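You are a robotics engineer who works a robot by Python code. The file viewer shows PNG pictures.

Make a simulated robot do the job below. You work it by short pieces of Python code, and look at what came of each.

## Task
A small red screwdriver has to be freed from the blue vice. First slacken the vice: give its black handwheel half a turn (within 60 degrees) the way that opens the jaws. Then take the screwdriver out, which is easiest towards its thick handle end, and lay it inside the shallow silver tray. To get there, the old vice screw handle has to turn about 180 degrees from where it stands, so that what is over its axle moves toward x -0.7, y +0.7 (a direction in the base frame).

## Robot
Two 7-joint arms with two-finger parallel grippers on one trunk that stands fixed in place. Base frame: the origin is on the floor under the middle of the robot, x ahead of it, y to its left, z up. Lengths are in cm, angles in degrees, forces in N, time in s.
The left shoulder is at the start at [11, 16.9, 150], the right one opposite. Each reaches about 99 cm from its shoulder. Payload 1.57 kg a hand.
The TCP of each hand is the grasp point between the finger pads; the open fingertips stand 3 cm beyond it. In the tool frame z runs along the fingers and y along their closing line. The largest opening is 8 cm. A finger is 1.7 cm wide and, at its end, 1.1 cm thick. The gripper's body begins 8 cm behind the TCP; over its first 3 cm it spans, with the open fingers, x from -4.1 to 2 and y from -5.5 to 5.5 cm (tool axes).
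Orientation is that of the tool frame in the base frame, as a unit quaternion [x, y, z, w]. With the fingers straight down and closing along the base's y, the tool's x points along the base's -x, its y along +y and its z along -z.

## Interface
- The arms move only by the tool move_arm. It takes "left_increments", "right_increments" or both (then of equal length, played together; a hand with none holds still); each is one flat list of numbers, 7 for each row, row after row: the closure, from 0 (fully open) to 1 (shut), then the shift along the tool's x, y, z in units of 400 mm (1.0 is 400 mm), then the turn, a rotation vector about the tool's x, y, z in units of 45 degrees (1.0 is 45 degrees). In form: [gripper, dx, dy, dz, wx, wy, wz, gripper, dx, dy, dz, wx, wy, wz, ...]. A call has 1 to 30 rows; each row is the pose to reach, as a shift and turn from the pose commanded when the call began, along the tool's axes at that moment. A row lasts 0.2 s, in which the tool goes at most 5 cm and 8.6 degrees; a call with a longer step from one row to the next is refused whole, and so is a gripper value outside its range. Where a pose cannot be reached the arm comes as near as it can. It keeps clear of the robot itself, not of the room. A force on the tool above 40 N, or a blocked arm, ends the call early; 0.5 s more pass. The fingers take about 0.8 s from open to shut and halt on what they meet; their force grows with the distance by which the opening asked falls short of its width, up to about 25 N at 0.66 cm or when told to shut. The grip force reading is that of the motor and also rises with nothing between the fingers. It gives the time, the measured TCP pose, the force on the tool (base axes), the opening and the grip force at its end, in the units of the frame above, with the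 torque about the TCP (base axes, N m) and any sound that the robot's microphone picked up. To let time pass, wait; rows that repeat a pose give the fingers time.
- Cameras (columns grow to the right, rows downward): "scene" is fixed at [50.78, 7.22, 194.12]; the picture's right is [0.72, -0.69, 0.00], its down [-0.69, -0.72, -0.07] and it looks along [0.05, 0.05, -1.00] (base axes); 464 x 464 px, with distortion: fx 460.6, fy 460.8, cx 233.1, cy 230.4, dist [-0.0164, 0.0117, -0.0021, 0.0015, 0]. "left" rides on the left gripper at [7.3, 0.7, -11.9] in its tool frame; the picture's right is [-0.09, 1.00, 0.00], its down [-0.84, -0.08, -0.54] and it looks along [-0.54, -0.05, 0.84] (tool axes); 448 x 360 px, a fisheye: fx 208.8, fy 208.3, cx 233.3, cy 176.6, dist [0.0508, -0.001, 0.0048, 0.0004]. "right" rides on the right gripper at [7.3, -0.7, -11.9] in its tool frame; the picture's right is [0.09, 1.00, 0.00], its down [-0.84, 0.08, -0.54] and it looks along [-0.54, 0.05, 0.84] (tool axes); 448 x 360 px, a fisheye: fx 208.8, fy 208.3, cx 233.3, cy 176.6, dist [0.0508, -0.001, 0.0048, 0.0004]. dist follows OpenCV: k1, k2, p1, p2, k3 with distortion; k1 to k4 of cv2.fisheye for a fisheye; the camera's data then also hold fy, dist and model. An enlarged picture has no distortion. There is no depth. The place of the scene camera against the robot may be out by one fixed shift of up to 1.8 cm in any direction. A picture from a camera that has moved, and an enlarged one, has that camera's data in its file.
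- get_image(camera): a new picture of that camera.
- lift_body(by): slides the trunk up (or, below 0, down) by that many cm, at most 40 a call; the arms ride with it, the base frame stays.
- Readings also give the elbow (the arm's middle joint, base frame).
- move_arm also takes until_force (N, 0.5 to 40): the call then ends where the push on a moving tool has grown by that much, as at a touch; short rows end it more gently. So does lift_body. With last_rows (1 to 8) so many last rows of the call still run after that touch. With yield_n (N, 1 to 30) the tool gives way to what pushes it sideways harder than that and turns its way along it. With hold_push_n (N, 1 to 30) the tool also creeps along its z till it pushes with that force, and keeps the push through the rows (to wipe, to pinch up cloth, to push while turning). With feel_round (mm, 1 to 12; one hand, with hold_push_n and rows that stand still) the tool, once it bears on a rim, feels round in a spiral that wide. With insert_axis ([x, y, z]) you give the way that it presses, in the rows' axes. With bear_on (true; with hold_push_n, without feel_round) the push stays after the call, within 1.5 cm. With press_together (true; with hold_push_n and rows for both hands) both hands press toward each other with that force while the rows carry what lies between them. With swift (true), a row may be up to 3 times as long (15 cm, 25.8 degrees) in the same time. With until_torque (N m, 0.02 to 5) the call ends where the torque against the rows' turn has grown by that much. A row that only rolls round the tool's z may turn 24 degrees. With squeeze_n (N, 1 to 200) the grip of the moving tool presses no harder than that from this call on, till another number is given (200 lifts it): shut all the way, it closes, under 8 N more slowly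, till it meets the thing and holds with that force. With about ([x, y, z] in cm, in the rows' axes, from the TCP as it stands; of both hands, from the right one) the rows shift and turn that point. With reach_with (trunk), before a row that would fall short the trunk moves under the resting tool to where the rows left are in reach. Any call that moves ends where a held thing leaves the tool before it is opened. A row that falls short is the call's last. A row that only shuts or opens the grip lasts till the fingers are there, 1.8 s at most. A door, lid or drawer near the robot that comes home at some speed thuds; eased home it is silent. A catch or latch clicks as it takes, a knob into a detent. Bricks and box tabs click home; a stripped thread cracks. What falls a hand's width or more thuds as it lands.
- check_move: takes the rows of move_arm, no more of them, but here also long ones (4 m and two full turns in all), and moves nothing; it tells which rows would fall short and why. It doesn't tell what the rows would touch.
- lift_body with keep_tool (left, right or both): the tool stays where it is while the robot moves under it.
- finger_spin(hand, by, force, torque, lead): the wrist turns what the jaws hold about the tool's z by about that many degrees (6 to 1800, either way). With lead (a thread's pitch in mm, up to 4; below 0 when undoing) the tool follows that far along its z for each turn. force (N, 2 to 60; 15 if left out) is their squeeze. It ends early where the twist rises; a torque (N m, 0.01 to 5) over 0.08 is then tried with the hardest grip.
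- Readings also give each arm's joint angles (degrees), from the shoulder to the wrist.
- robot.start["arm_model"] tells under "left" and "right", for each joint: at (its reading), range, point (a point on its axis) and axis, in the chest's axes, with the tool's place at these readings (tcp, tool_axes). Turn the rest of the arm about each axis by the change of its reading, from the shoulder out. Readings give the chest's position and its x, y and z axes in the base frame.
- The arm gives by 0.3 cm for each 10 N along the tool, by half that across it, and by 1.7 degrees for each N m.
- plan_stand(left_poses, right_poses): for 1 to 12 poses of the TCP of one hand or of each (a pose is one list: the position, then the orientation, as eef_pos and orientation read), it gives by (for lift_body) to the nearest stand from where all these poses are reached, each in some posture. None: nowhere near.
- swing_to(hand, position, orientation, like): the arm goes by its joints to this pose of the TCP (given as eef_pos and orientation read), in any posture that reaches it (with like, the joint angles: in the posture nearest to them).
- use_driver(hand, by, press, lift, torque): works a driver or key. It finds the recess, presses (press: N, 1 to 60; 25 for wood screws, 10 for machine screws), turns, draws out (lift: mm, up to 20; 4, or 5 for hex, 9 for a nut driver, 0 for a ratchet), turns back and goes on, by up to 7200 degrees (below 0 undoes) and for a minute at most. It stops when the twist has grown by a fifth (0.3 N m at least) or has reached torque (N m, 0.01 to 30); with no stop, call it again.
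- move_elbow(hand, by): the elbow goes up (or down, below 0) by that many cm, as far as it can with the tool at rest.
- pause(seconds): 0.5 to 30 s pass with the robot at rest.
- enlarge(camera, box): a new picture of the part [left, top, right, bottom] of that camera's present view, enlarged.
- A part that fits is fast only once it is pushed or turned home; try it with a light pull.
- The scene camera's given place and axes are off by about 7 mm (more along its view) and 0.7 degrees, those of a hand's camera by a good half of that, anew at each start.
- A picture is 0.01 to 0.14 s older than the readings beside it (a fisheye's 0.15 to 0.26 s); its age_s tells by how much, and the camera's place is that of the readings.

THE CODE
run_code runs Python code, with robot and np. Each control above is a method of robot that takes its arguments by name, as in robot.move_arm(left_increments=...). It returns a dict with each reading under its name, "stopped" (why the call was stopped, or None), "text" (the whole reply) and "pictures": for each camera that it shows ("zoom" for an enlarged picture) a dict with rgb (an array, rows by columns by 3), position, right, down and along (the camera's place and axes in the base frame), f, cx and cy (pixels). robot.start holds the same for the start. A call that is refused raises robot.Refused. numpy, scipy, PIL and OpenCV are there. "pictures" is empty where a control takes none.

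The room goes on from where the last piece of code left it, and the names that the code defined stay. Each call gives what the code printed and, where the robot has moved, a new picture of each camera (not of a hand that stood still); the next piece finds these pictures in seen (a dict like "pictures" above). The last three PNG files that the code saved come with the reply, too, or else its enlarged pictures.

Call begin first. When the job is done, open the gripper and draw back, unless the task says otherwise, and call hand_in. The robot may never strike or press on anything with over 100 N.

Request:
begin()

```text
The code runs in /workdir/runs/start0.
t: 0.0
left_eef_pos: [65.22, 35.13, 126.0]
left_orientation: [0.001, 1.0, -0.001, 0.001]
left_ft_force: [-0.9, 1.6, 0.3]
left_torque: [0.01, -0.01, 0.0]
left_opening: 8.01
left_grasp_force: 0.1
left_joint angles: [53.5, 37.2, -21.5, 3.6, 16.9, -39.7, -4.0]
left_elbow: [45.49, 33.7, 148.03]
right_eef_pos: [65.37, -13.99, 122.33]
right_orientation: [0.0, 1.0, 0.0, 0.0]
right_ft_force: [0.1, -0.2, -0.8]
right_torque: [-0.02, -0.03, 0.0]
right_opening: 7.99
right_grasp_force: 0.2
right_joint angles: [45.8, 35.5, -30.7, 5.5, 16.6, -39.6, 22.8]
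right_elbow: [47.4, -21.85, 144.36]
trunk travel left (down, up): [-81.4, 7.6]
chest position: [0.5, 0.06, 141.52]
chest axes: [[1.0, 0.0002, -0.0034], [-0.0002, 1.0, -0.0005], [0.0034, 0.0005, 1.0]]
at 0 s; pictures: scene, right, left
```

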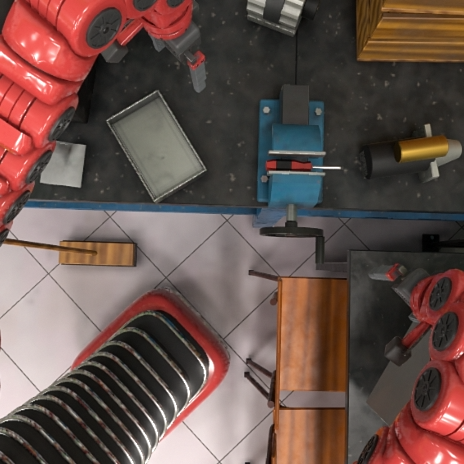

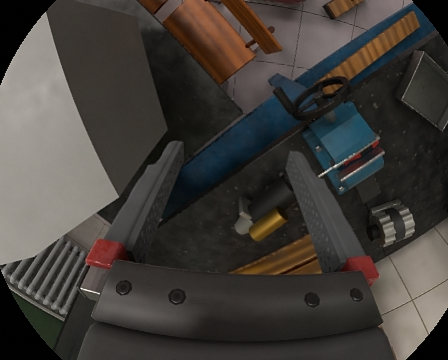

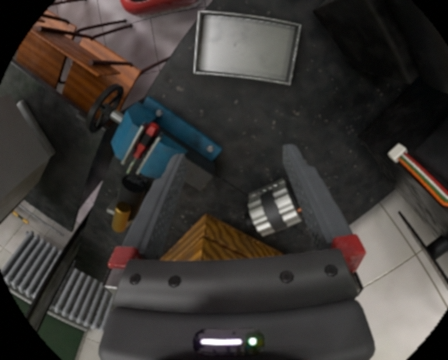

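```python
import numpy as np
from PIL import Image
print(robot.start.keys())
print(robot.start['arm_model'])
for k,v in robot.start['pictures'].items():
    print(k,{a:b for a,b in v.items() if a!='rgb'})
z1=robot.enlarge(camera='scene',box=[230,70,390,290])
print(z1['text'])
print({a:b for a,b in z1['pictures']['zoom'].items() if a!='rgb'}, z1['pictures']['zoom']['rgb'].shape)
z2=robot.enlarge(camera='right',box=[260,60,410,210])
z3=robot.enlarge(camera='left',box=[75,70,225,220])
```

```text
dict_keys(['stopped', 'text', 't', 'left_eef_pos', 'left_orientation', 'left_ft_force', 'left_torque', 'left_opening', 'left_grasp_force', 'left_joint angles', 'left_elbow', 'right_eef_pos', 'right_orientation', 'right_ft_force', 'right_torque', 'right_opening', 'right_grasp_force', 'right_joint angles', 'right_elbow', 'trunk travel left (down, up)', 'chest position', 'chest axes', 'pictures', 'arm_model'])
{'left': {'at': [53.5, 37.25, -21.53, 3.56, 16.95, -39.7, -4.05], 'range': [[-141.0, 141.0], [-24.0, 37.0], [-36.0, 36.0], [-17.0, 37.0], [-164.0, 164.0], [-39.0, 39.0], [-172.0, 172.0]], 'point': [[10.5, 16.87, 8.6], [15.92, 24.14, -6.0], [23.74, 31.18, -1.85], [45.04, 33.73, 6.39], [50.03, 34.08, 9.24], [64.12, 35.08, 6.51], [64.17, 35.07, 0.51]], 'axis': [[-0.0034, -0.0005, 1.0], [2.4116, -1.7845, 0.0072], [-0.4469, -0.5965, 1.8559], [0.8439, -3.7771, -1.0106], [-0.8675, -0.0618, -0.4935], [0.2117, -2.9925, 0.0026], [-0.0081, 0.0003, 1.0]], 'slides': [False, False, False, False, False, False, False], 'tcp': [64.3, 35.07, -14.98], 'tool_axes': [[-1.0, 0.0, -0.0081], [0.0, 1.0, -0.0003], [0.0081, -0.0003, -1.0]]}, 'right': {'at': [45.83, 35.53, -30.7, 5.48, 16.65, -39.61, 22.79], 'range': [[-141.0, 141.0], [-24.0, 37.0], [-36.0, 36.0], [-17.0, 37.0], [-164.0, 164.0], [-39.0, 39.0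], [-172.0, 172.0]], 'point': [[10.5, -17.01, 8.58], [16.67, -23.31, -6.45], [25.92, -28.62, -3.37], [46.77, -21.55, 2.94], [51.4, -19.6, 5.75], [64.43, -14.14, 2.96], [64.47, -14.13, -3.04]], 'axis': [[0.0034, 0.0005, -1.0], [-2.1519, -2.0903, -0.0082], [0.4042, -0.4086, -1.9156], [0.9678, -3.749, 1.004], [0.8049, 0.3384, 0.4876], [1.1612, -2.7662, 0.0028], [0.0062, 0.0016, -1.0]], 'slides': [False, False, False, False, False, False, False], 'tcp': [64.56, -14.1, -18.54], 'tool_axes': [[-1.0, 0.0003, -0.0062], [0.0003, 1.0, 0.0016], [0.0062, 0.0016, -1.0]]}}
scene {'position': array([ 50.78,   7.22, 194.12]), 'right': array([ 0.7245, -0.6893,  0.    ]), 'down': array([-0.6875, -0.7226, -0.0723]), 'along': array([ 0.0499,  0.0524, -0.9974]), 'f': 460.6, 'cx': 233.1, 'cy': 230.4, 'fy': 460.8, 'dist': array([-0.0164,  0.0117, -0.0021,  0.0015,  0.    ]), 'model': 'radial', 'age_s': 0.048}
right {'position': array([ 57.9 , -14.67, 134.48]), 'right': array([-9.130e-02,  9.959e-01,  5.000e-04]), 'down': array([0.8376, 0.0766, 0.5409]), 'along': array([ 0.5386,  0.0498, -0.8411]), 'f': 208.8, 'cx': 233.3, 'cy': 176.6, 'fy': 208.3, 'dist': array([ 0.0508, -0.001 ,  0.0048,  0.0004]), 'model': 'fisheye', 'age_s': 0.213}
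left {'position': array([ 57.79,  35.92, 137.87]), 'right': array([ 9.150e-02,  9.958e-01, -6.000e-04]), 'down': array([ 0.8364, -0.0765,  0.5428]), 'along': array([ 0.5405, -0.0503, -0.8399]), 'f': 208.8, 'cx': 233.3, 'cy': 176.6, 'fy': 208.3, 'dist': array([ 0.0508, -0.001 ,  0.0048,  0.0004]), 'model': 'fisheye', 'age_s': 0.183}
2.11 times; it has an f, cx and cy of its own
{'position': array([ 50.78,   7.22, 194.12]), 'right': array([ 0.7245, -0.6893,  0.    ]), 'down': array([-0.6875, -0.7226, -0.0723]), 'along': array([ 0.0499,  0.0524, -0.9974]), 'f': 970.9, 'cx': 69.8, 'cy': 337.8, 'age_s': 0.048} (464, 464, 3)
at 0 s; pictures: 002_zoom.png, 003_zoom.png, 004_zoom.png
```

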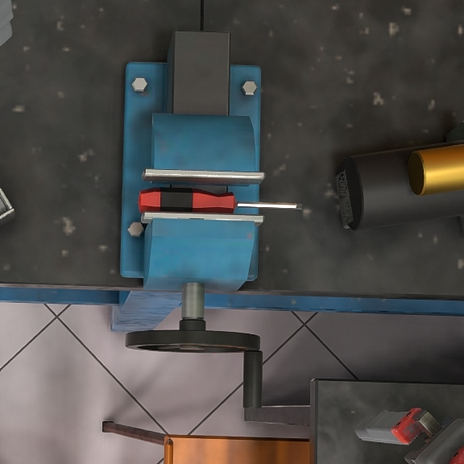

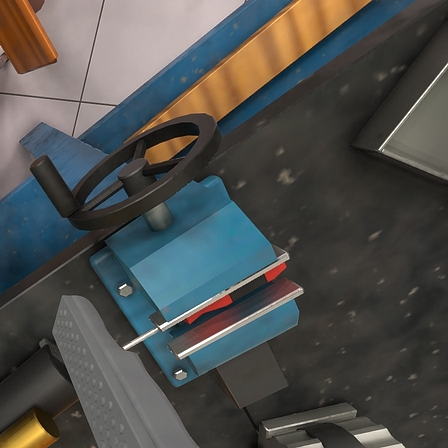

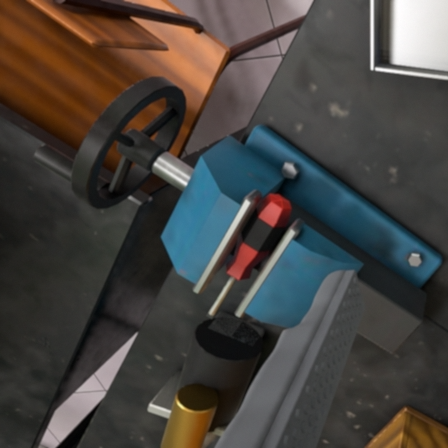

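```python
import cv2
from scipy.spatial.transform import Rotation as R
np.set_printoptions(precision=3,suppress=True)
def ray(p,u,v):
    x=(u-p['cx'])/p['f']; y=(v-p['cy'])/p.get('fy',p['f'])
    m=p.get('model')
    if m=='fisheye':
        td=np.hypot(x,y); k=p['dist']; th=td
        for i in range(20):
            th=td/(1+k[0]*th**2+k[1]*th**4+k[2]*th**6+k[3]*th**8)
        d=np.array([x/td*np.sin(th),y/td*np.sin(th),np.cos(th)]) if td>1e-9 else np.array([0,0,1.])
    elif m=='radial':
        q=cv2.undistortPoints(np.array([[[x,y]]],float),np.eye(3),np.array(p['dist'],float))[0,0]
        d=np.array([q[0],q[1],1.])
    else: d=np.array([x,y,1.])
    w=d[0]*np.array(p['right'])+d[1]*np.array(p['down'])+d[2]*np.array(p['along'])
    return np.array(p['position'],float), w/np.linalg.norm(w)
def proj(p,X):
    d=np.array(X,float)-p['position']
    c=np.array([d@p['right'],d@p['down'],d@p['along']])
    m=p.get('model')
    if m=='fisheye':
        r=np.hypot(c[0],c[1]); th=np.arctan2(r,c[2]); k=p['dist']
        td=th*(1+k[0]*th**2+k[1]*th**4+k[2]*th**6+k[3]*th**8)
        x,y=c[0]/r*td,c[1]/r*td
    elif m=='radial':
        x,y=cv2.projectPoints(c[None],np.zeros(3),np.zeros(3),np.eye(3),np.array(p['dist'],float))[0][0,0]
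    else: x,y=c[0]/c[2],c[1]/c[2]
    return np.array([p['cx']+p['f']*x,p['cy']+p.get('fy',p['f'])*y])
def tri(*obs):
    A=np.zeros((3,3));b=np.zeros(3);rs=[]
    for p,u,v in obs:
        o,d=ray(p,u,v);M=np.eye(3)-np.outer(d,d);A+=M;b+=M@o;rs.append((o,M))
    X=np.linalg.solve(A,b)
    return X,np.array([np.linalg.norm(M@(X-o)) for o,M in rs])
def onplane(p,u,v,P,n=(0,0,1)):
    o,d=ray(p,u,v);n=np.array(n,float)
    if np.isscalar(P): P=np.array([0,0,P])
    return o+d*((P-o)@n)/(d@n)
S=z1['pictures']['zoom'];Rz=z2['pictures']['zoom'];Lz=z3['pictures']['zoom']
print('tip',tri((S,302,206),(Rz,124,348),(Lz,210,314)))
print('hub end',tri((S,192,346),(Rz,131,178),(Lz,124,141)))
print('crank end',tri((S,251,406),(Rz,39,163)))
print('crank base',tri((S,253,352),(Rz,70,211)))
print('handle end',tri((S,139,200),(Lz,280,203)))
print('bolt near left',tri((S,136,229),(Lz,290,170)))
print('bolt far left',tri((S,139,85),(Lz,415,260)))
print('bolt far right',tri((S,249,88),(Rz,180,376)))
print('near jaw left',tri((S,142,218),(Rz,288,254),(Lz,251,194)))
print('near jaw right',tri((S,264,219),(Rz,161,328),(Lz,197,290)))
print('far jaw left',tri((S,143,174),(Rz,303,290),(Lz,297,223)))
print('far jaw right',tri((S,264,176),(Rz,178,356),(Lz,240,314)))
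z4=robot.enlarge(camera='scene',box=[250,190,360,300])
z5=robot.enlarge(camera='scene',box=[90,80,220,210])
z6=robot.enlarge(camera='left',box=[180,0,320,100])
```

```text
tip (array([81.298,  6.473, 96.324]), array([1.032, 0.809, 0.266]))
hub end (array([64.284,  3.371, 92.611]), array([0.366, 0.246, 0.152]))
crank end (array([64.03 , -5.548, 93.272]), array([0.51, 0.51]))
crank base (array([68.096, -1.627, 93.074]), array([0.548, 0.548]))
handle end (array([70.347, 17.681, 96.218]), array([0.18, 0.18]))
bolt near left (array([69.365, 16.412, 88.509]), array([0.238, 0.238]))
bolt far left (array([80.922, 27.831, 88.112]), array([0.264, 0.264]))
bolt far right (array([88.592, 19.238, 90.04 ]), array([0.539, 0.539]))
near jaw left (array([68.448, 16.386, 99.015]), array([0.675, 0.483, 0.287]))
near jaw right (array([77.059,  8.053, 98.82 ]), array([0.805, 0.649, 0.217]))
far jaw left (array([71.492, 19.517, 99.08 ]), array([0.745, 0.413, 0.399]))
far jaw right (array([80.153, 11.129, 98.705]), array([0.771, 0.6  , 0.22 ]))
at 0 s; pictures: 005_zoom.png, 006_zoom.png, 007_zoom.png
```

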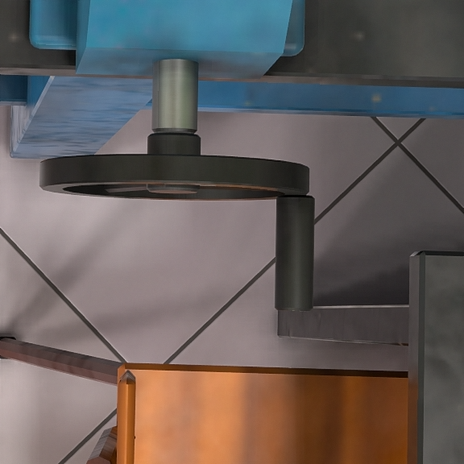

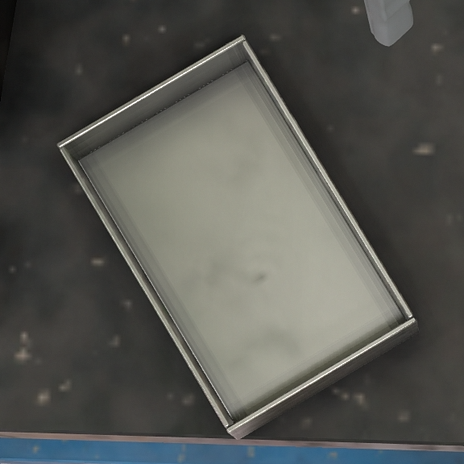

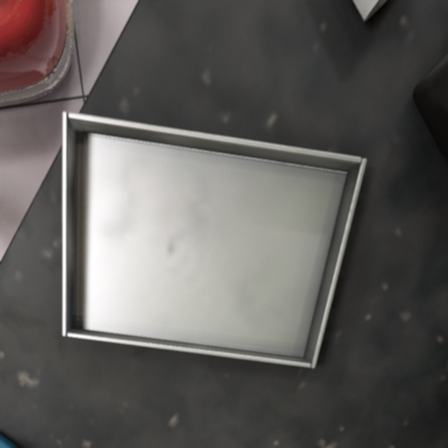

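```python
state=dict(robot.start)
grip={'left':0.0,'right':0.0}
def upd(r):
    for k,v in r.items():
        if k not in('pictures',): state[k]=v
    return r
def pose(h):
    return np.array(state[h+'_eef_pos'],float), R.from_quat(state[h+'_orientation'])
def frame(z,y=None,x=None):
    z=np.array(z,float);z/=np.linalg.norm(z)
    if y is not None:
        y=np.array(y,float);y=y-z*(y@z);y/=np.linalg.norm(y);x=np.cross(y,z)
    else:
        x=np.array(x,float);x=x-z*(x@z);x/=np.linalg.norm(x);y=np.cross(z,x)
    return R.from_matrix(np.column_stack([x,y,z]))
def rows_from(p0,R0,poses,g):
    out=[]
    for i,(p,Rr) in enumerate(poses):
        gi=g[i] if hasattr(g,'__len__') else g
        out+=[float(gi)]+list(map(float,R0.inv().apply(np.array(p)-p0)/40))+list(map(float,np.degrees((R0.inv()*Rr).as_rotvec())/45))
    return out
def interp(p0,R0,p1,R1,step=3.0,ang=6.0,nmin=1):
    rv=(R0.inv()*R1).as_rotvec()
    n=int(max(nmin,np.ceil(np.linalg.norm(p1-p0)/step),np.ceil(np.degrees(np.linalg.norm(rv))/ang)))
    return [(p0+(p1-p0)*i/n,R0*R.from_rotvec(rv*i/n)) for i in range(1,n+1)]
def brief(h,r):
    print(h,'t',r['t'],'pos',r[h+'_eef_pos'],'q',r[h+'_orientation'],'F',r[h+'_ft_force'],'T',r[h+'_torque'],'open',r[h+'_opening'],'gf',r[h+'_grasp_force'],'\n   joints',r[h+'_joint angles'],'elbow',r[h+'_elbow'],'stopped',r['stopped'])
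def goto(h,p,Rr=None,g=None,step=3.0,ang=6.0,quiet=False,**kw):
    p0,R0=pose(h); p=np.array(p,float)
    if Rr is None: Rr=R0
    if g is not None: grip[h]=g
    ps=interp(p0,R0,p,Rr,step,ang)
    while ps:
        ch,ps=ps[:30],ps[30:]
        r=upd(robot.move_arm(**{h+'_increments':rows_from(p0,R0,ch,grip[h])},**kw))
        p0,R0=ch[-1]
        if r['stopped']: break
    if not quiet: brief(h,r)
    return r
def check(h,poses):
    p0,R0=pose(h)
    r=robot.check_move(**{h+'_increments':rows_from(p0,R0,poses,grip[h])})
    print(r['text']); return r
a=np.array([0.70,0.714,0]);a/=np.linalg.norm(a);l=np.array([a[1],-a[0],0]);up=np.array([0,0,1.])
P0=robot.start['pictures']
print('side table corner',tri((P0['scene'],348,252),(P0['right'],243,113)))
T=z5['pictures']['zoom'];TL=z6['pictures']['zoom']
for s,t in [((60,146),(365,159)),((243,38),(314,366)),((414,320),(65,335)),((229,431),(65,114))]:
    print('tray',tri((T,*s),(TL,*t)))
Rl=frame(-up,y=a)
check('left',[(np.array([72,16,114.]),Rl)])
```

```text
side table corner (array([ 73.616, -10.608,  77.199]), array([0.34, 0.34]))
tray (array([52.216, 49.516, 94.007]), array([0.023, 0.023]))
tray (array([65.23 , 47.804, 91.067]), array([0.391, 0.391]))
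tray (array([60.899, 27.077, 89.933]), array([0.192, 0.192]))
tray (array([47.552, 29.87 , 90.576]), array([0.032, 0.032]))
every row is in reach
at 0 s; pictures: scene
```

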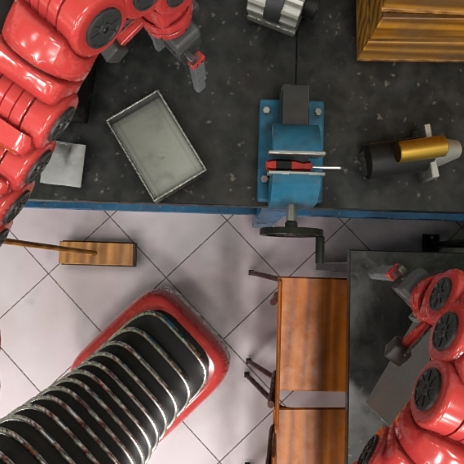

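```python
r=goto('left',[72,16,114.],Rl)
La=robot.enlarge(camera='left',box=[143,110,323,290])['pictures']['zoom']
```

```text
left t 3.0 pos [71.94, 15.83, 114.11] q [0.377, 0.926, 0.0, 0.001] F [0.0, -0.7, -0.1] T [-0.01, 0.01, -0.01] open 8.01 gf 0.0 
   joints [22.5, 33.4, -15.9, 0.4, 5.5, -33.4, -34.5] elbow [52.02, 19.26, 140.88] stopped None
at 3 s; pictures: scene, left, 011_zoom.png
```

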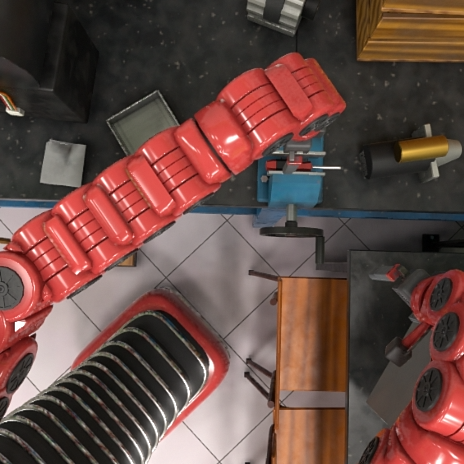

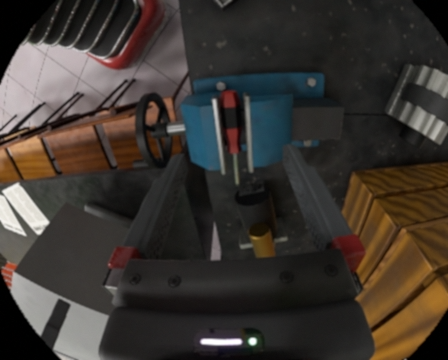

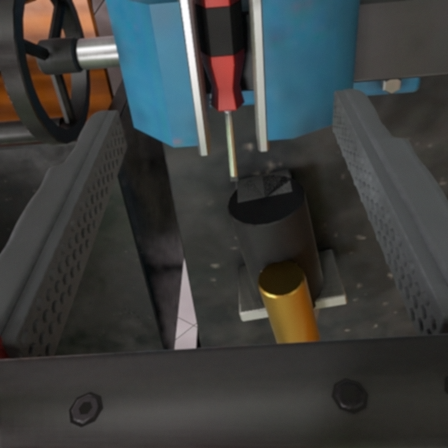

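```python
Lb=robot.enlarge(camera='left',box=[175,75,295,195])['pictures']['zoom']
Lb2=robot.enlarge(camera='left',box=[105,75,225,195])['pictures']['zoom']
C=np.array([74.3,13.7,96.2])
# look from the handle end, tool tilted 25 deg toward +l
t=np.radians(25)
zt=-up*np.cos(t)+l*np.sin(t)
Rl2=frame(zt,y=a)
p=C-l*12+up*9
print(p)
check('left',[(p,Rl2)])
```

```text
[ 65.731  22.101 105.2  ]
every row is in reach
at 3 s; pictures: scene, 013_zoom.png, 014_zoom.png
```

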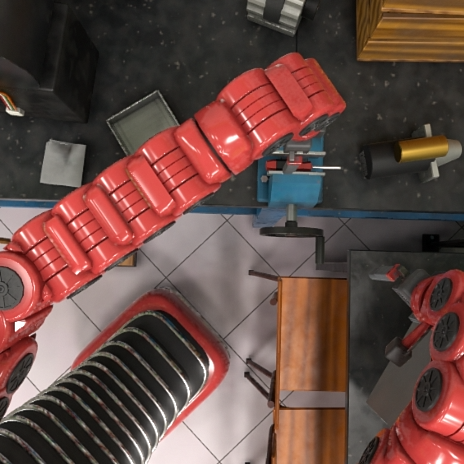

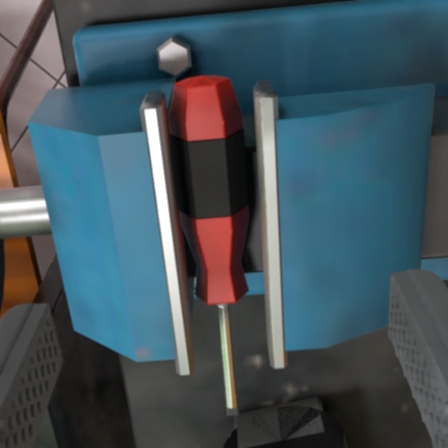

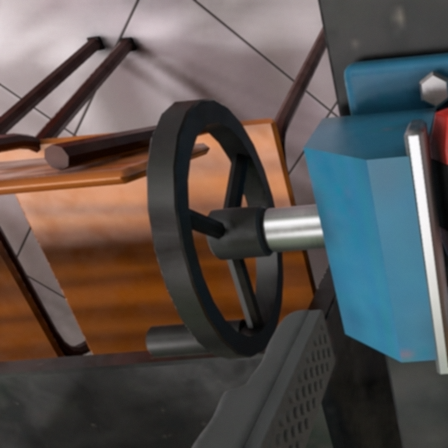

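```python
r=goto('left',C-l*9+up*6,Rl2)
Lc=robot.enlarge(camera='left',box=[173,100,293,220])['pictures']['zoom']
```

```text
left t 5.4 pos [67.69, 20.39, 102.42] q [0.37, 0.904, -0.081, 0.196] F [-0.4, 0.2, 0.1] T [0.01, -0.01, -0.02] open 8.01 gf 0.0 
   joints [48.1, 12.9, -30.6, 16.9, -25.2, -35.3, -62.1] elbow [41.99, 21.1, 121.51] stopped None
at 5 s; pictures: scene, left, 018_zoom.png
```

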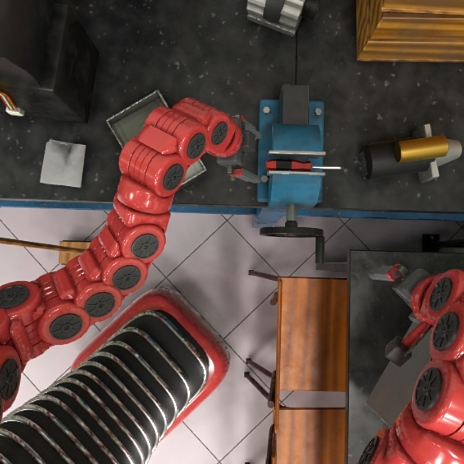

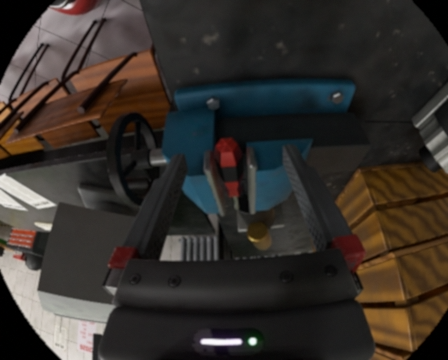

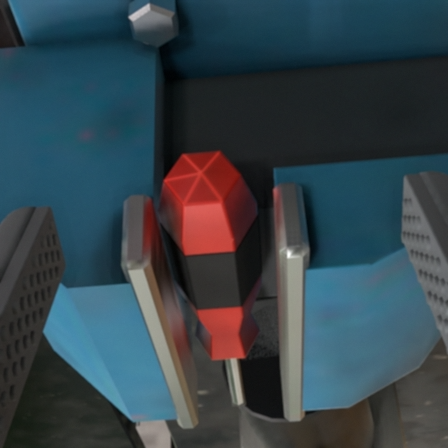

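```python
O=C.copy();O[2]=0
def vf(X): 
    X=np.array(X)-O; return np.array([X@l,X@a,X[2]])
def fv(x,y,z): return O+l*x+a*y+up*z
def tv(name,*obs):
    X,e=tri(*obs); print(name,'base',X,'vice(l,a,z)',vf(X),'err',e); return X
tv('bolt',(Lb,174,53),(Lc,152,25),(Lz,290,170))
tv('black-red top edge near',(Lb,188,141),(Lc,184,254))
tv('black-red top edge far',(Lb,226,138),(Lc,235,252))
tv('black-red2 near',(Lb,193,218),(Lc,197,309))
tv('black-red2 far',(Lb,231,216),(Lc,241,307))
tv('end top near',(Lb,188,88),(Lc,184,205))
tv('end top far',(Lb,217,86),(Lc,224,202))
tv('neck near',(Lb,206,304),(Lc,212,360))
tv('neck far',(Lb,235,303),(Lc,246,358))
tv('tip',(Lb,232,412),(Lc,239,405),(Lz,210,314))
tv('near jaw L top',(Lb,152,108),(Lc,137,262),(Lz,251,197))
tv('near jaw R top',(Lb,183,374),(Lc,188,427),(Lz,197,290))
tv('far jaw L top',(Lb,266,97),(Lc,294,252),(Lz,297,225))
tv('far jaw R top',(Lb,279,366),(Lc,294,420),(Lz,240,314))
tv('near jaw L bottom',(Lb,154,94),(Lc,138,197))
tv('far jaw L bottom',(Lb,263,82),(Lc,288,184))
for nm,uv in [('beam top/far jaw',(274,168)),('beam low',(175,78))]:
    print(nm,[vf(onplane(Lc,*uv,fv(x,0,0),l)) for x in(-2,-3,-4,-5)])
```

```text
bolt base [68.727 16.41  89.796] vice(l,a,z) [-5.876 -1.966 89.796] err [0.204 0.29  0.488]
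black-red top edge near base [70.681 15.177 97.617] vice(l,a,z) [-3.618 -1.479 97.617] err [0.008 0.008]
black-red top edge far base [71.731 16.24  97.687] vice(l,a,z) [-3.613  0.015 97.687] err [0.008 0.008]
black-red2 near base [72.868 12.939 97.619] vice(l,a,z) [-0.49  -1.546 97.619] err [0.071 0.071]
black-red2 far base [73.959 13.988 97.644] vice(l,a,z) [-0.445 -0.033 97.644] err [0.003 0.003]
end top near base [69.496 16.661 97.335] vice(l,a,z) [-5.503 -1.249 97.335] err [0.016 0.016]
end top far base [70.288 17.424 97.321] vice(l,a,z) [-5.472 -0.149 97.321] err [0.009 0.009]
neck near base [75.871 10.146 97.413] vice(l,a,z) [ 3.61  -1.438 97.413] err [0.049 0.049]
neck far base [76.832 11.013 97.39 ] vice(l,a,z) [ 3.69  -0.146 97.39 ] err [0.039 0.039]
tip base [81.08   6.186 96.349] vice(l,a,z) [10.102 -0.619 96.349] err [0.309 0.19  0.488]
near jaw L top base [68.731 15.871 98.845] vice(l,a,z) [-5.496 -2.348 98.845] err [0.358 0.262 0.589]
near jaw R top base [76.837  7.76  98.949] vice(l,a,z) [ 5.97  -2.466 98.949] err [0.38  0.186 0.555]
far jaw L top base [71.617 18.887 98.836] vice(l,a,z) [-5.547  1.826 98.836] err [0.406 0.381 0.748]
far jaw R top base [79.856 10.789 98.889] vice(l,a,z) [ 6.005  1.811 98.889] err [0.332 0.306 0.625]
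near jaw L bottom base [68.697 15.551 96.736] vice(l,a,z) [-5.297 -2.6   96.736] err [0.043 0.043]
far jaw L bottom base [71.616 18.617 96.778] vice(l,a,z) [-5.358  1.632 96.778] err [0.014 0.014]
beam top/far jaw [array([-2.   ,  1.424, 93.143]), array([-3.   ,  1.389, 94.039]), array([-4.   ,  1.353, 94.934]), array([-5.   ,  1.317, 95.829])]
beam low [array([-2.   , -1.993, 88.185]), array([-3.   , -1.848, 89.342]), array([-4.   , -1.703, 90.5  ]), array([-5.   , -1.558, 91.657])]
at 5 s; pictures: none, as the robot has not moved
```

```python
Ld=robot.enlarge(camera='left',box=[10,170,190,350])['pictures']['zoom']
Sd=robot.enlarge(camera='scene',box=[324,250,464,464])['pictures']['zoom']
Le=robot.enlarge(camera='left',box=[70,100,190,220])['pictures']['zoom']
```

```text
at 5 s; pictures: 020_zoom.png, 021_zoom.png, 022_zoom.png
```

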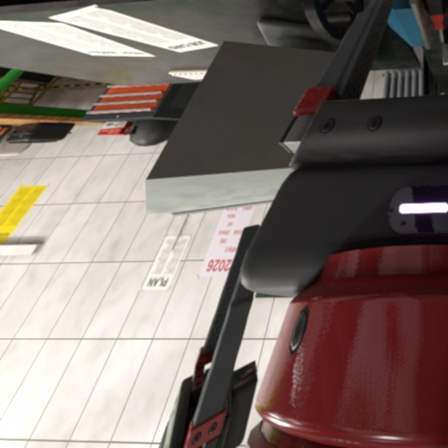

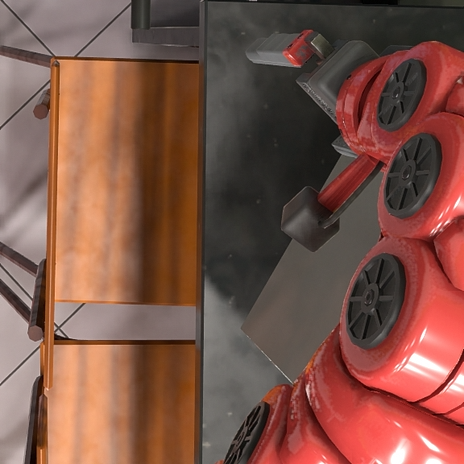

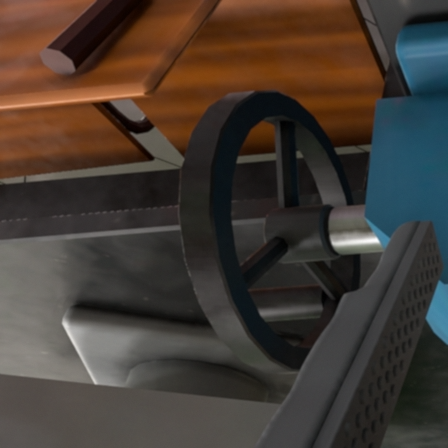

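```python
tv('mon bottom',(Ld,222,41),(Sd,242,329))
tv('mon bottom',(Ld,222,41),(P0['right'],137,15))
tv('mon top',(Ld,146,180),(P0['right'],48,8))
for z in (85,95,100,105,110,115):
    print(z,onplane(Sd,291,383,z),onplane(Ld,146,180,z),onplane(Ld,147,213,z),onplane(P0['right'],120,195,z),onplane(P0['right'],168,130,z))
Lfull=seen['left'] if 'left' in seen else None
print(seen.keys())
Lfull=robot.get_image(camera='left')['pictures']['left']
Image.fromarray(P0['right']['rgb']).resize((1344,1080),Image.LANCZOS).save('a.png')
Image.fromarray(Lfull['rgb']).rotate(180).resize((1344,1080),Image.LANCZOS).save('b.png')
```

```text
mon bottom base [ 51.058 -35.776  88.951] vice(l,a,z) [ 18.04  -51.6    88.951] err [0.009 0.009]
mon bottom base [ 50.365 -35.142  89.249] vice(l,a,z) [ 17.102 -51.632  89.249] err [0.79 0.79]
mon top base [ 51.601 -35.241 113.669] vice(l,a,z) [ 18.053 -50.838 113.669] err [0.064 0.064]
85 [ 50.884 -45.016  85.   ] [117.546 478.321  85.   ] [ 79.389 233.68   85.   ] [100.15 -48.17  85.  ] [ 76.964 -29.664  85.   ]
95 [ 50.875 -40.229  95.   ] [ 94.557 299.118  95.   ] [ 71.614 152.021  95.   ] [ 91.611 -41.399  95.   ] [ 73.111 -26.634  95.   ]
100 [ 50.87  -37.836 100.   ] [ 83.063 209.517 100.   ] [ 67.727 111.192 100.   ] [ 87.342 -38.014 100.   ] [ 71.185 -25.118 100.   ]
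105 [ 50.865 -35.442 105.   ] [ 71.568 119.915 105.   ] [ 63.839  70.363 105.   ] [ 83.072 -34.629 105.   ] [ 69.259 -23.603 105.   ]
110 [ 50.861 -33.049 110.   ] [ 60.074  30.314 110.   ] [ 59.952  29.533 110.   ] [ 78.803 -31.244 110.   ] [ 67.332 -22.088 110.   ]
115 [ 50.856 -30.655 115.   ] [ 48.58  -59.288 115.   ] [ 56.065 -11.296 115.   ] [ 74.534 -27.859 115.   ] [ 65.406 -20.573 115.   ]
dict_keys(['scene', 'right', 'left'])
at 5 s; pictures: a.png, b.png
```

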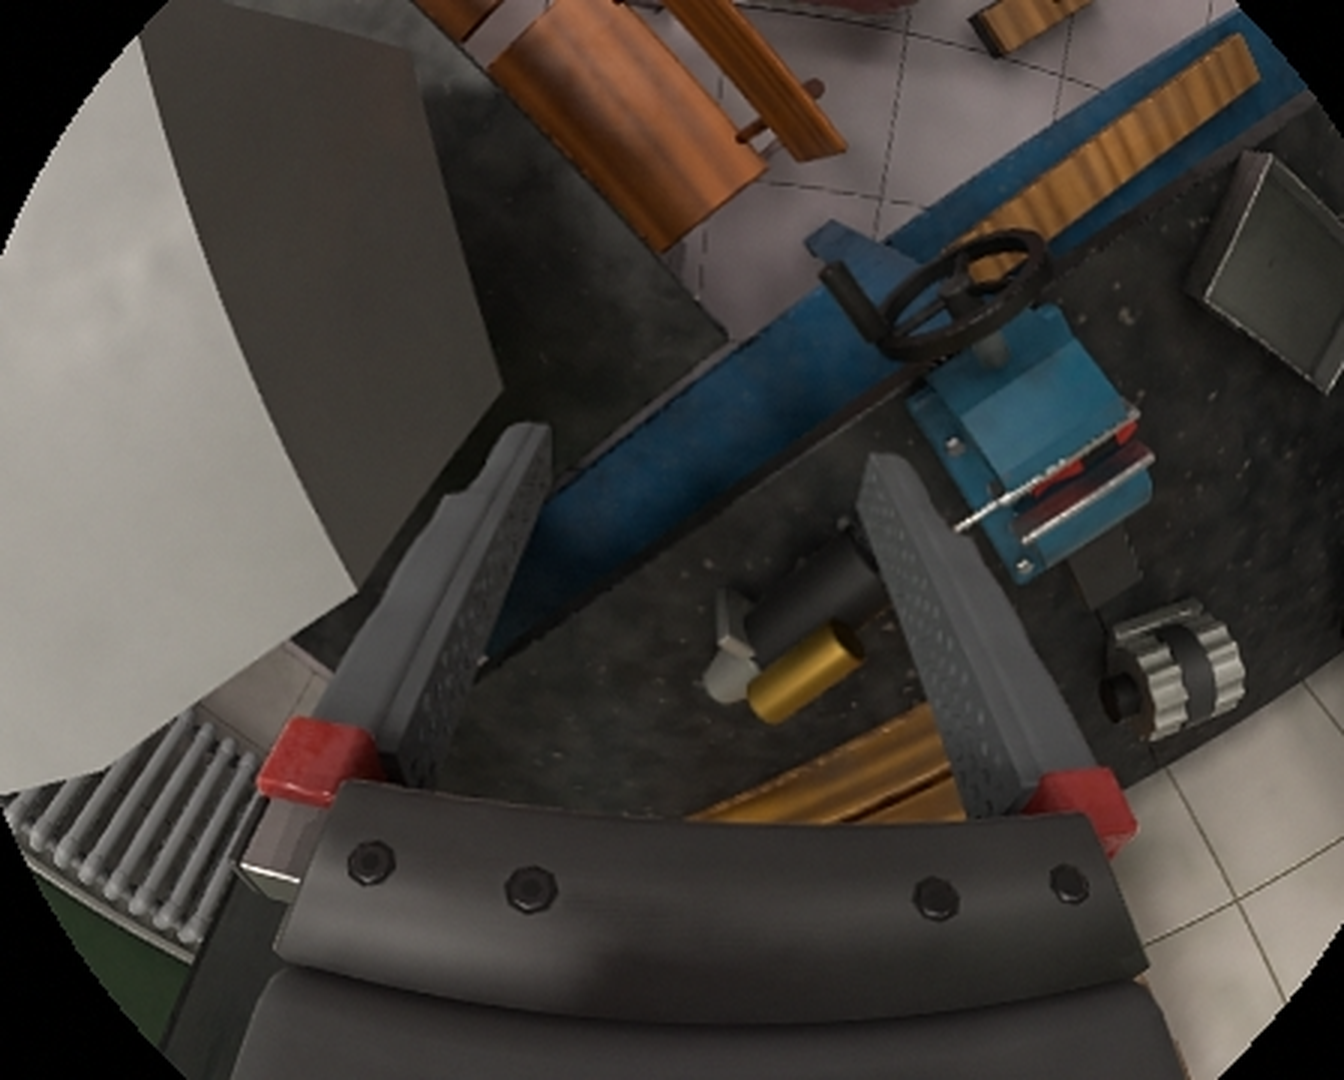

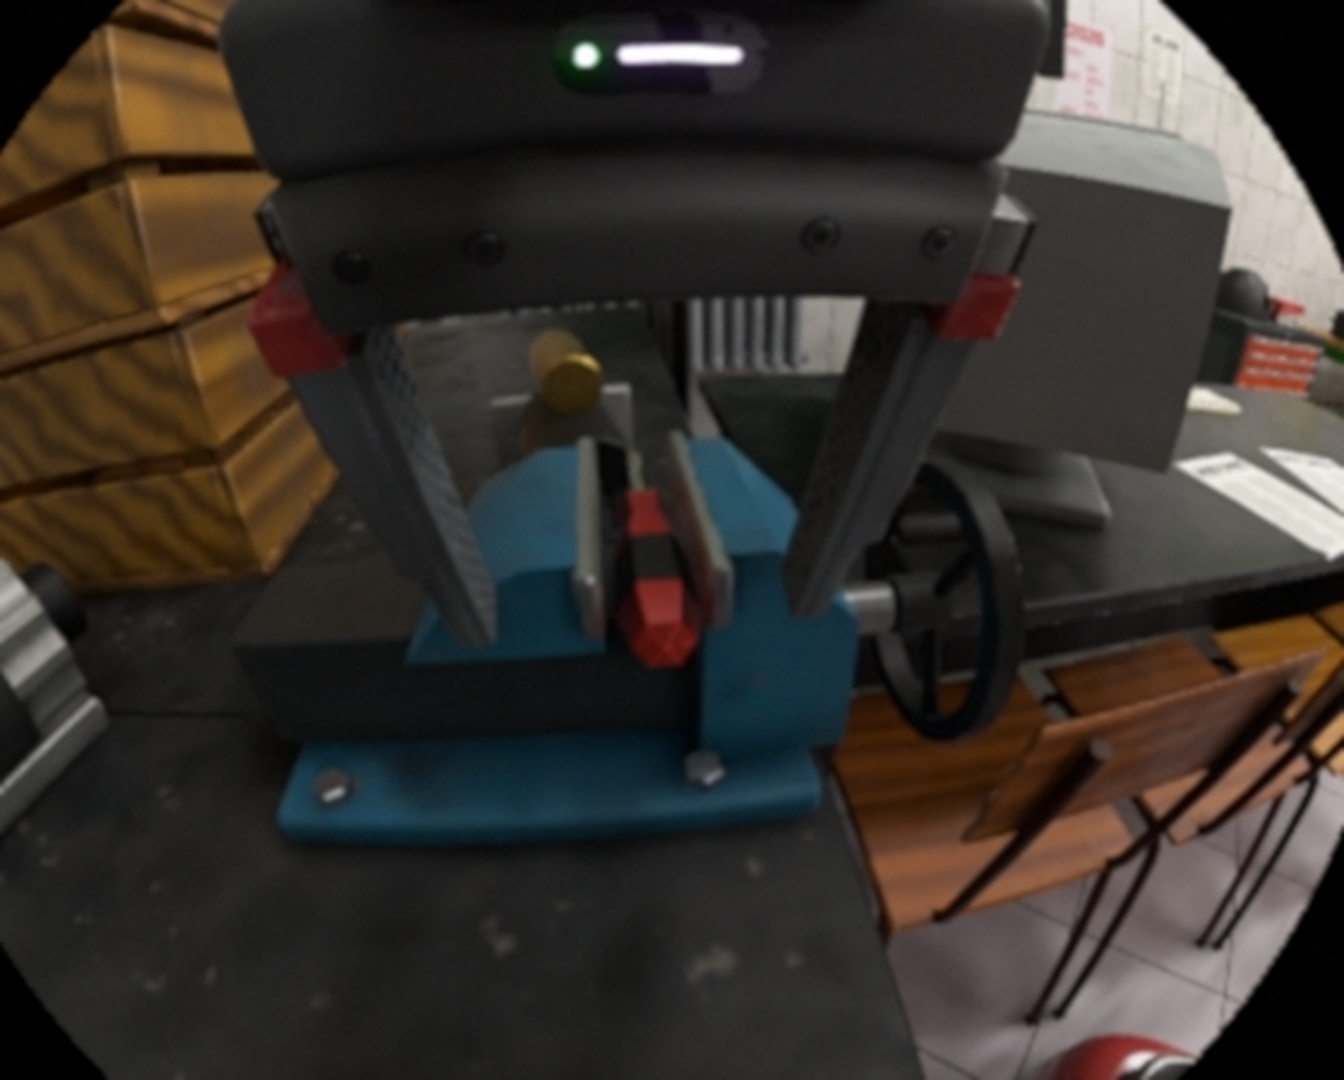

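```python
tv('chair post',(Le,60,62),(Lb2,57,157),(Sd,41,111))
tv('chair back corner',(Le,148,94),(Lb2,208,148))
S4=z4['pictures']['zoom']
tv('hub/shaft junction ctr',(Le,330,231),(Lb2,267,230))
tv('hub front',(Le,266,236),(Lb2,209,234))
tv('crank end',(Lb2,147,343),(Rz,39,163))
tv('crank end',(Lb2,147,343),(Rz,39,163),(S4,294,308))
tv('crank base',(Le,322,303),(Rz,70,211))
H=fv(0.2,-14,92.7); print(H)
def crank_pose(th,ax,rad=6.2,sgn=1,H=H):
    t=np.radians(th); er=l*np.cos(t)+up*np.sin(t)
    p=H+er*rad+a*ax
    return p,frame(a,x=sgn*er)
def pl(p,Rr): return [float(x) for x in p]+[float(x) for x in Rr.as_quat()]
for sgn in (1,-1):
    ps=[pl(*crank_pose(th,-5,sgn=sgn)) for th in (0,45,90,135,180)]+[pl(*crank_pose(th,-14,sgn=sgn)) for th in (0,180)]
    print(robot.plan_stand(right_poses=ps)['text'])
for sgn in (1,-1):
    check('right',[crank_pose(0,-14,sgn=sgn)]+[crank_pose(th,-5,sgn=sgn) for th in (0,45,90,135,180)])
```

```text
chair post base [51.589 -6.397 79.348] vice(l,a,z) [ -2.148 -30.25   79.348] err [0.07  0.074 0.036]
chair back corner base [59.047  4.878 88.45 ] vice(l,a,z) [ -4.715 -16.978  88.45 ] err [1.856 1.856]
hub/shaft junction ctr base [66.003  4.846 92.206] vice(l,a,z) [  0.274 -12.131  92.206] err [0.066 0.066]
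hub front base [63.69   2.609 92.254] vice(l,a,z) [  0.189 -15.347  92.254] err [0.055 0.055]
crank end base [63.883 -5.521 92.816] vice(l,a,z) [  6.017 -21.018  92.816] err [0.309 0.309]
crank end base [64.127 -5.598 92.923] vice(l,a,z) [  6.245 -20.902  92.923] err [0.085 0.572 0.531]
crank base base [67.829 -1.402 92.601] vice(l,a,z) [  5.951 -15.314  92.601] err [0.177 0.177]
[64.642  3.563 92.7  ]
by: -10.0
by: -10.0
right hand would fall short: row 1, 2, 3 (row 1: joint 3, 6 at its end (1 is at the shoulder); short by 29.3 cm and 143.0 degrees; another posture of the arm reaches the last pose; with reach_with the robot looks for a place from which the rows are in reach)
right hand would fall short: row 1, 2, 3, 4, 5, 6 (row 1: joint 3, 6 at its end (1 is at the shoulder); short by 27.5 cm and 88.0 degrees; another posture of the arm reaches the last pose; with reach_with the robot looks for a place from which the rows are in reach)
at 5 s; pictures: scene
```

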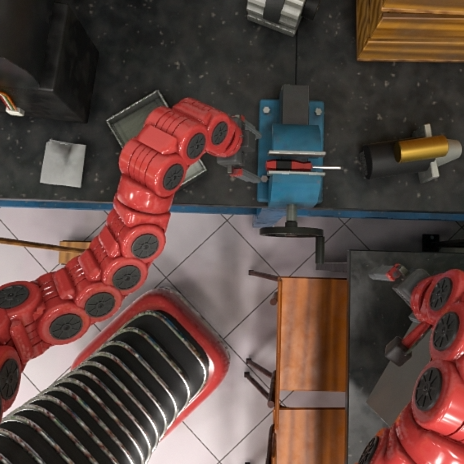

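```python
AM=robot.start['arm_model']
def fk(h,q,chest=None,pts=False):
    m=AM[h];Rt=np.eye(3);tt=np.zeros(3);P=[]
    for i in range(7):
        ax=np.array(m['axis'][i]);pt=np.array(m['point'][i])
        P.append(Rt@pt+tt)
        Ri=R.from_rotvec(ax*np.radians(q[i]-m['at'][i])).as_matrix()
        tt=tt+Rt@(pt-Ri@pt);Rt=Rt@Ri
    p=Rt@np.array(m['tcp'])+tt;Ro=Rt@np.array(m['tool_axes']).T
    c=np.array(state['chest position']) if chest is None else np.array(chest);A=np.array(state['chest axes']).T
    if pts: return [A@x+c for x in P+[p]]
    return A@p+c,R.from_matrix(A@Ro)
p,Rr=fk('left',state['left_joint angles']);print(p,Rr.as_quat(),state['left_eef_pos'],state['left_orientation'],state['chest position'])
from scipy.optimize import least_squares
def ik(h,p,Rr,q0,chest=None,w=0.01):
    rg=np.array(AM[h]['range']);mid=rg.mean(1);half=(rg[:,1]-rg[:,0])/2
    def f(q):
        pp,RR=fk(h,q,chest)
        return np.r_[pp-p,np.degrees((Rr.inv()*RR).as_rotvec())*0.5,w*10*((q-mid)/half)**3]
    s=least_squares(f,np.clip(q0,rg[:,0]+.1,rg[:,1]-.1),bounds=(rg[:,0],rg[:,1]))
    return s.x,np.linalg.norm(s.fun[:6])
for dz in (0,-10,-20,-30):
    ch=np.array(state['chest position'])+[0,0,dz]
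    print('dz',dz)
    for sgn in (1,-1):
        q=np.array(state['right_joint angles'])
        for th,ax in [(0,-14),(0,-5),(90,-5),(180,-5)]:
            q,e=ik('right',*crank_pose(th,ax,sgn=sgn),q,ch)
            print(sgn,th,ax,np.round(q),round(e,2),np.round(fk('right',q,ch,True)[3]))
```

```text
[ 68.775  18.874 100.032] [ 0.37   0.904 -0.082  0.197] [67.69, 20.39, 102.42] [0.37, 0.904, -0.081, 0.196] [0.53, -0.05, 141.98]
dz 0
1 0 -14 [ 38.  11. -14.  -4. -74.  20. -79.] 0.0 [ 42. -23. 112.]
1 0 -5 [ 12.  10.  -8.   4. -67.  17. -56.] 0.81 [ 41. -14. 109.]
1 90 -5 [ -19.    3.    4.   18.  -69.   10. -106.] 0.0 [ 28. -11. 103.]
1 180 -5 [ -32.    0.    4.   20.  -89.    4. -172.] 7.04 [ 22. -11. 102.]
-1 0 -14 [ 58.   6.  -9.   1.  75. -26. -63.] 0.0 [ 31. -30. 106.]
-1 0 -5 [ 11.  10.   4.  -2. 120. -28. -69.] 0.7 [ 39. -23. 108.]
-1 90 -5 [  27.    2.   -5.   17.   86.  -23. -109.] 0.0 [ 27. -18. 103.]
-1 180 -5 [   7.    0.    2.   22.   82.  -17. -172.] 6.2 [ 23. -17. 102.]
dz -10
1 0 -14 [ 49.  17. -24. -13. -55.  21. -98.] 0.0 [ 46. -28. 112.]
1 0 -5 [ 31.  18. -20.  -9. -49.  19. -87.] 0.0 [ 49. -20. 112.]
1 90 -5 [ -58.   15.   28.   -5.  -28.   25. -131.] 0.0 [ 39.  -2. 111.]
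1 180 -5 [ -28.    1.    3.   22.  -91.    6. -172.] 1.0 [ 22. -10.  92.]
-1 0 -14 [ 88.   6. -21.  -6.  55. -18. -69.] 0.0 [ 30. -36. 100.]
-1 0 -5 [ 67.   6. -21.  -2.  70. -19. -64.] 0.0 [ 36. -29. 100.]
-1 90 -5 [ 105.   -7.  -27.   -3.    3.  -14. -132.] 0.0 [ 31. -26. 102.]
-1 180 -5 [  95.   -6.  -30.  -11. -106.    2. -107.] 0.0 [ 33. -24. 104.]
dz -20
1 0 -14 [ 51.  24. -31. -17. -36.  23. -97.] 0.0 [ 48. -26. 111.]
1 0 -5 [ 34.  25. -26. -14. -32.  21. -88.] 0.0 [ 50. -19. 112.]
1 90 -5 [  36.   31.  -36.  -17.  -12.   22. -172.] 1.64 [ 47. -13. 119.]
1 180 -5 [ -41.   -1.   17.   24.  -99.    0. -136.] 0.0 [ 25. -18.  86.]
-1 0 -14 [100.   6. -30. -10.  54. -12. -66.] 0.0 [ 30. -39.  95.]
-1 0 -5 [ 80.   7. -30.  -7.  70. -13. -69.] 0.0 [ 36. -32.  96.]
-1 90 -5 [  95.   -1.  -35.   -9.   32.   -7. -138.] 0.0 [ 34. -30.  97.]
-1 180 -5 [ 115.  -10.  -30.  -13.  -70.   -5. -150.] 0.0 [ 31. -27.  95.]
dz -30
1 0 -14 [  81.   12.  -36.    6.   38.  -27. -172.] 12.42 [ 39. -35.  93.]
1 0 -5 [  69.   13.  -36.    6.   39.  -21. -172.] 8.56 [ 42. -29.  94.]
1 90 -5 [  16.   13.    1.   37.   64.  -30. -172.] 1.14 [ 43. -24.  82.]
1 180 -5 [ -42.   -4.   36.   32.  -32.  -11. -172.] 3.08 [ 29. -26.  87.]
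-1 0 -14 [ 107.    3.  -36.  -17.   97.   -5. -110.] 0.01 [ 30. -38.  88.]
-1 0 -5 [ 110.  -13.  -28.  -11.  100.    5. -148.] 0.0 [ 33. -21.  86.]
-1 90 -5 [  99.   -7.  -36.  -13.   56.    1. -172.] 1.31 [ 34. -27.  88.]
-1 180 -5 [ 107.   -8.  -36.  -12.  -36.   -5. -172.] 3.18 [ 33. -28.  88.]
at 5 s; pictures: none, as the robot has not moved
```

```python
r=goto('left',C-l*12+up*20,frame(-up*np.cos(.2)+l*np.sin(.2),y=a))
r=goto('right',[62,-8,124])
r=upd(robot.lift_body(by=-10));print(r['text'])
H=fv(0.25,-14,92.3)
def crank_pose(th,ax,rad=6.0,sgn=1):
    t=np.radians(th); er=l*np.cos(t)+up*np.sin(t)
    p=H+er*rad+a*ax
    return p,frame(a,x=sgn*er)
p0,R0=pose('right')
for sgn in (1,-1):
    pre=crank_pose(0,-14,sgn=sgn)
    print(sgn,np.degrees((R0.inv()*pre[1]).as_rotvec()))
    check('right',[(pre[0]+up*10,pre[1]),pre]+[crank_pose(th,-5,sgn=sgn) for th in (0,30,60,90,120,150,180)])
```

```text
left t 6.9 pos [66.53, 21.61, 111.29] q [0.373, 0.917, -0.055, 0.129] F [0.0, -0.4, 0.2] T [0.0, -0.03, 0.0] open 8.01 gf 0.2 
   joints [54.7, 17.8, -36.5, 15.0, -29.5, -39.5, -52.8] elbow [43.03, 22.78, 129.07] stopped None
right t 8.7 pos [62.15, -7.93, 124.09] q [0.0, 1.0, 0.0, -0.001] F [0.4, 0.1, 1.3] T [0.01, -0.01, 0.01] open 7.99 gf 0.1 
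   joints [47.7, 36.8, -35.3, 6.2, 22.3, -39.9, 33.2] elbow [45.84, -18.24, 145.61] stopped None
t: 10.5
left_eef_pos: [66.38, 21.54, 101.34]
left_orientation: [0.373, 0.917, -0.055, 0.129]
left_ft_force: [0.1, 0.2, 0.1]
left_torque: [-0.01, 0.05, 0.01]
left_opening: 8.01
left_grasp_force: 0.0
left_joint angles: [54.5, 17.9, -36.5, 15.0, -29.3, -39.6, -52.7]
left_elbow: [43.21, 22.58, 118.99]
right_eef_pos: [62.13, -7.94, 114.26]
right_orientation: [0.0, 1.0, 0.0, 0.0]
right_ft_force: [0.3, 0.1, -0.4]
right_torque: [0.0, 0.04, 0.02]
right_opening: 7.99
right_grasp_force: 0.0
right_joint angles: [48.0, 37.2, -35.3, 6.0, 23.6, -39.7, 33.3]
right_elbow: [45.78, -18.6, 136.11]
trunk travel left (down, up): [-72.0, 17.0]
chest position: [0.4, 0.07, 132.02]
chest axes: [[1.0, 0.0, -0.0033], [0.0, 1.0, -0.0002], [0.0033, 0.0002, 1.0]]
1 [  41.338 -101.212 -101.212]
right hand would fall short: row 1, 2, 3, 4, 5 (row 1: joint 2, 3, 6 at its end (1 is at the shoulder); short by 12.5 cm and 147.0 degrees; another posture of the arm reaches the last pose; with reach_with the robot looks for a place from which the rows are in reach)
-1 [-85.051 -34.737  34.737]
right hand would fall short: row 1, 2, 3, 4, 5, 6, 7, 8, 9 (row 1: joint 2, 3, 6 at its end (1 is at the shoulder); short by 12.3 cm and 95.0 degrees; another posture of the arm reaches the last pose; with reach_with the robot looks for a place from which the rows are in reach)
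at 11 s; pictures: scene, right, left
```

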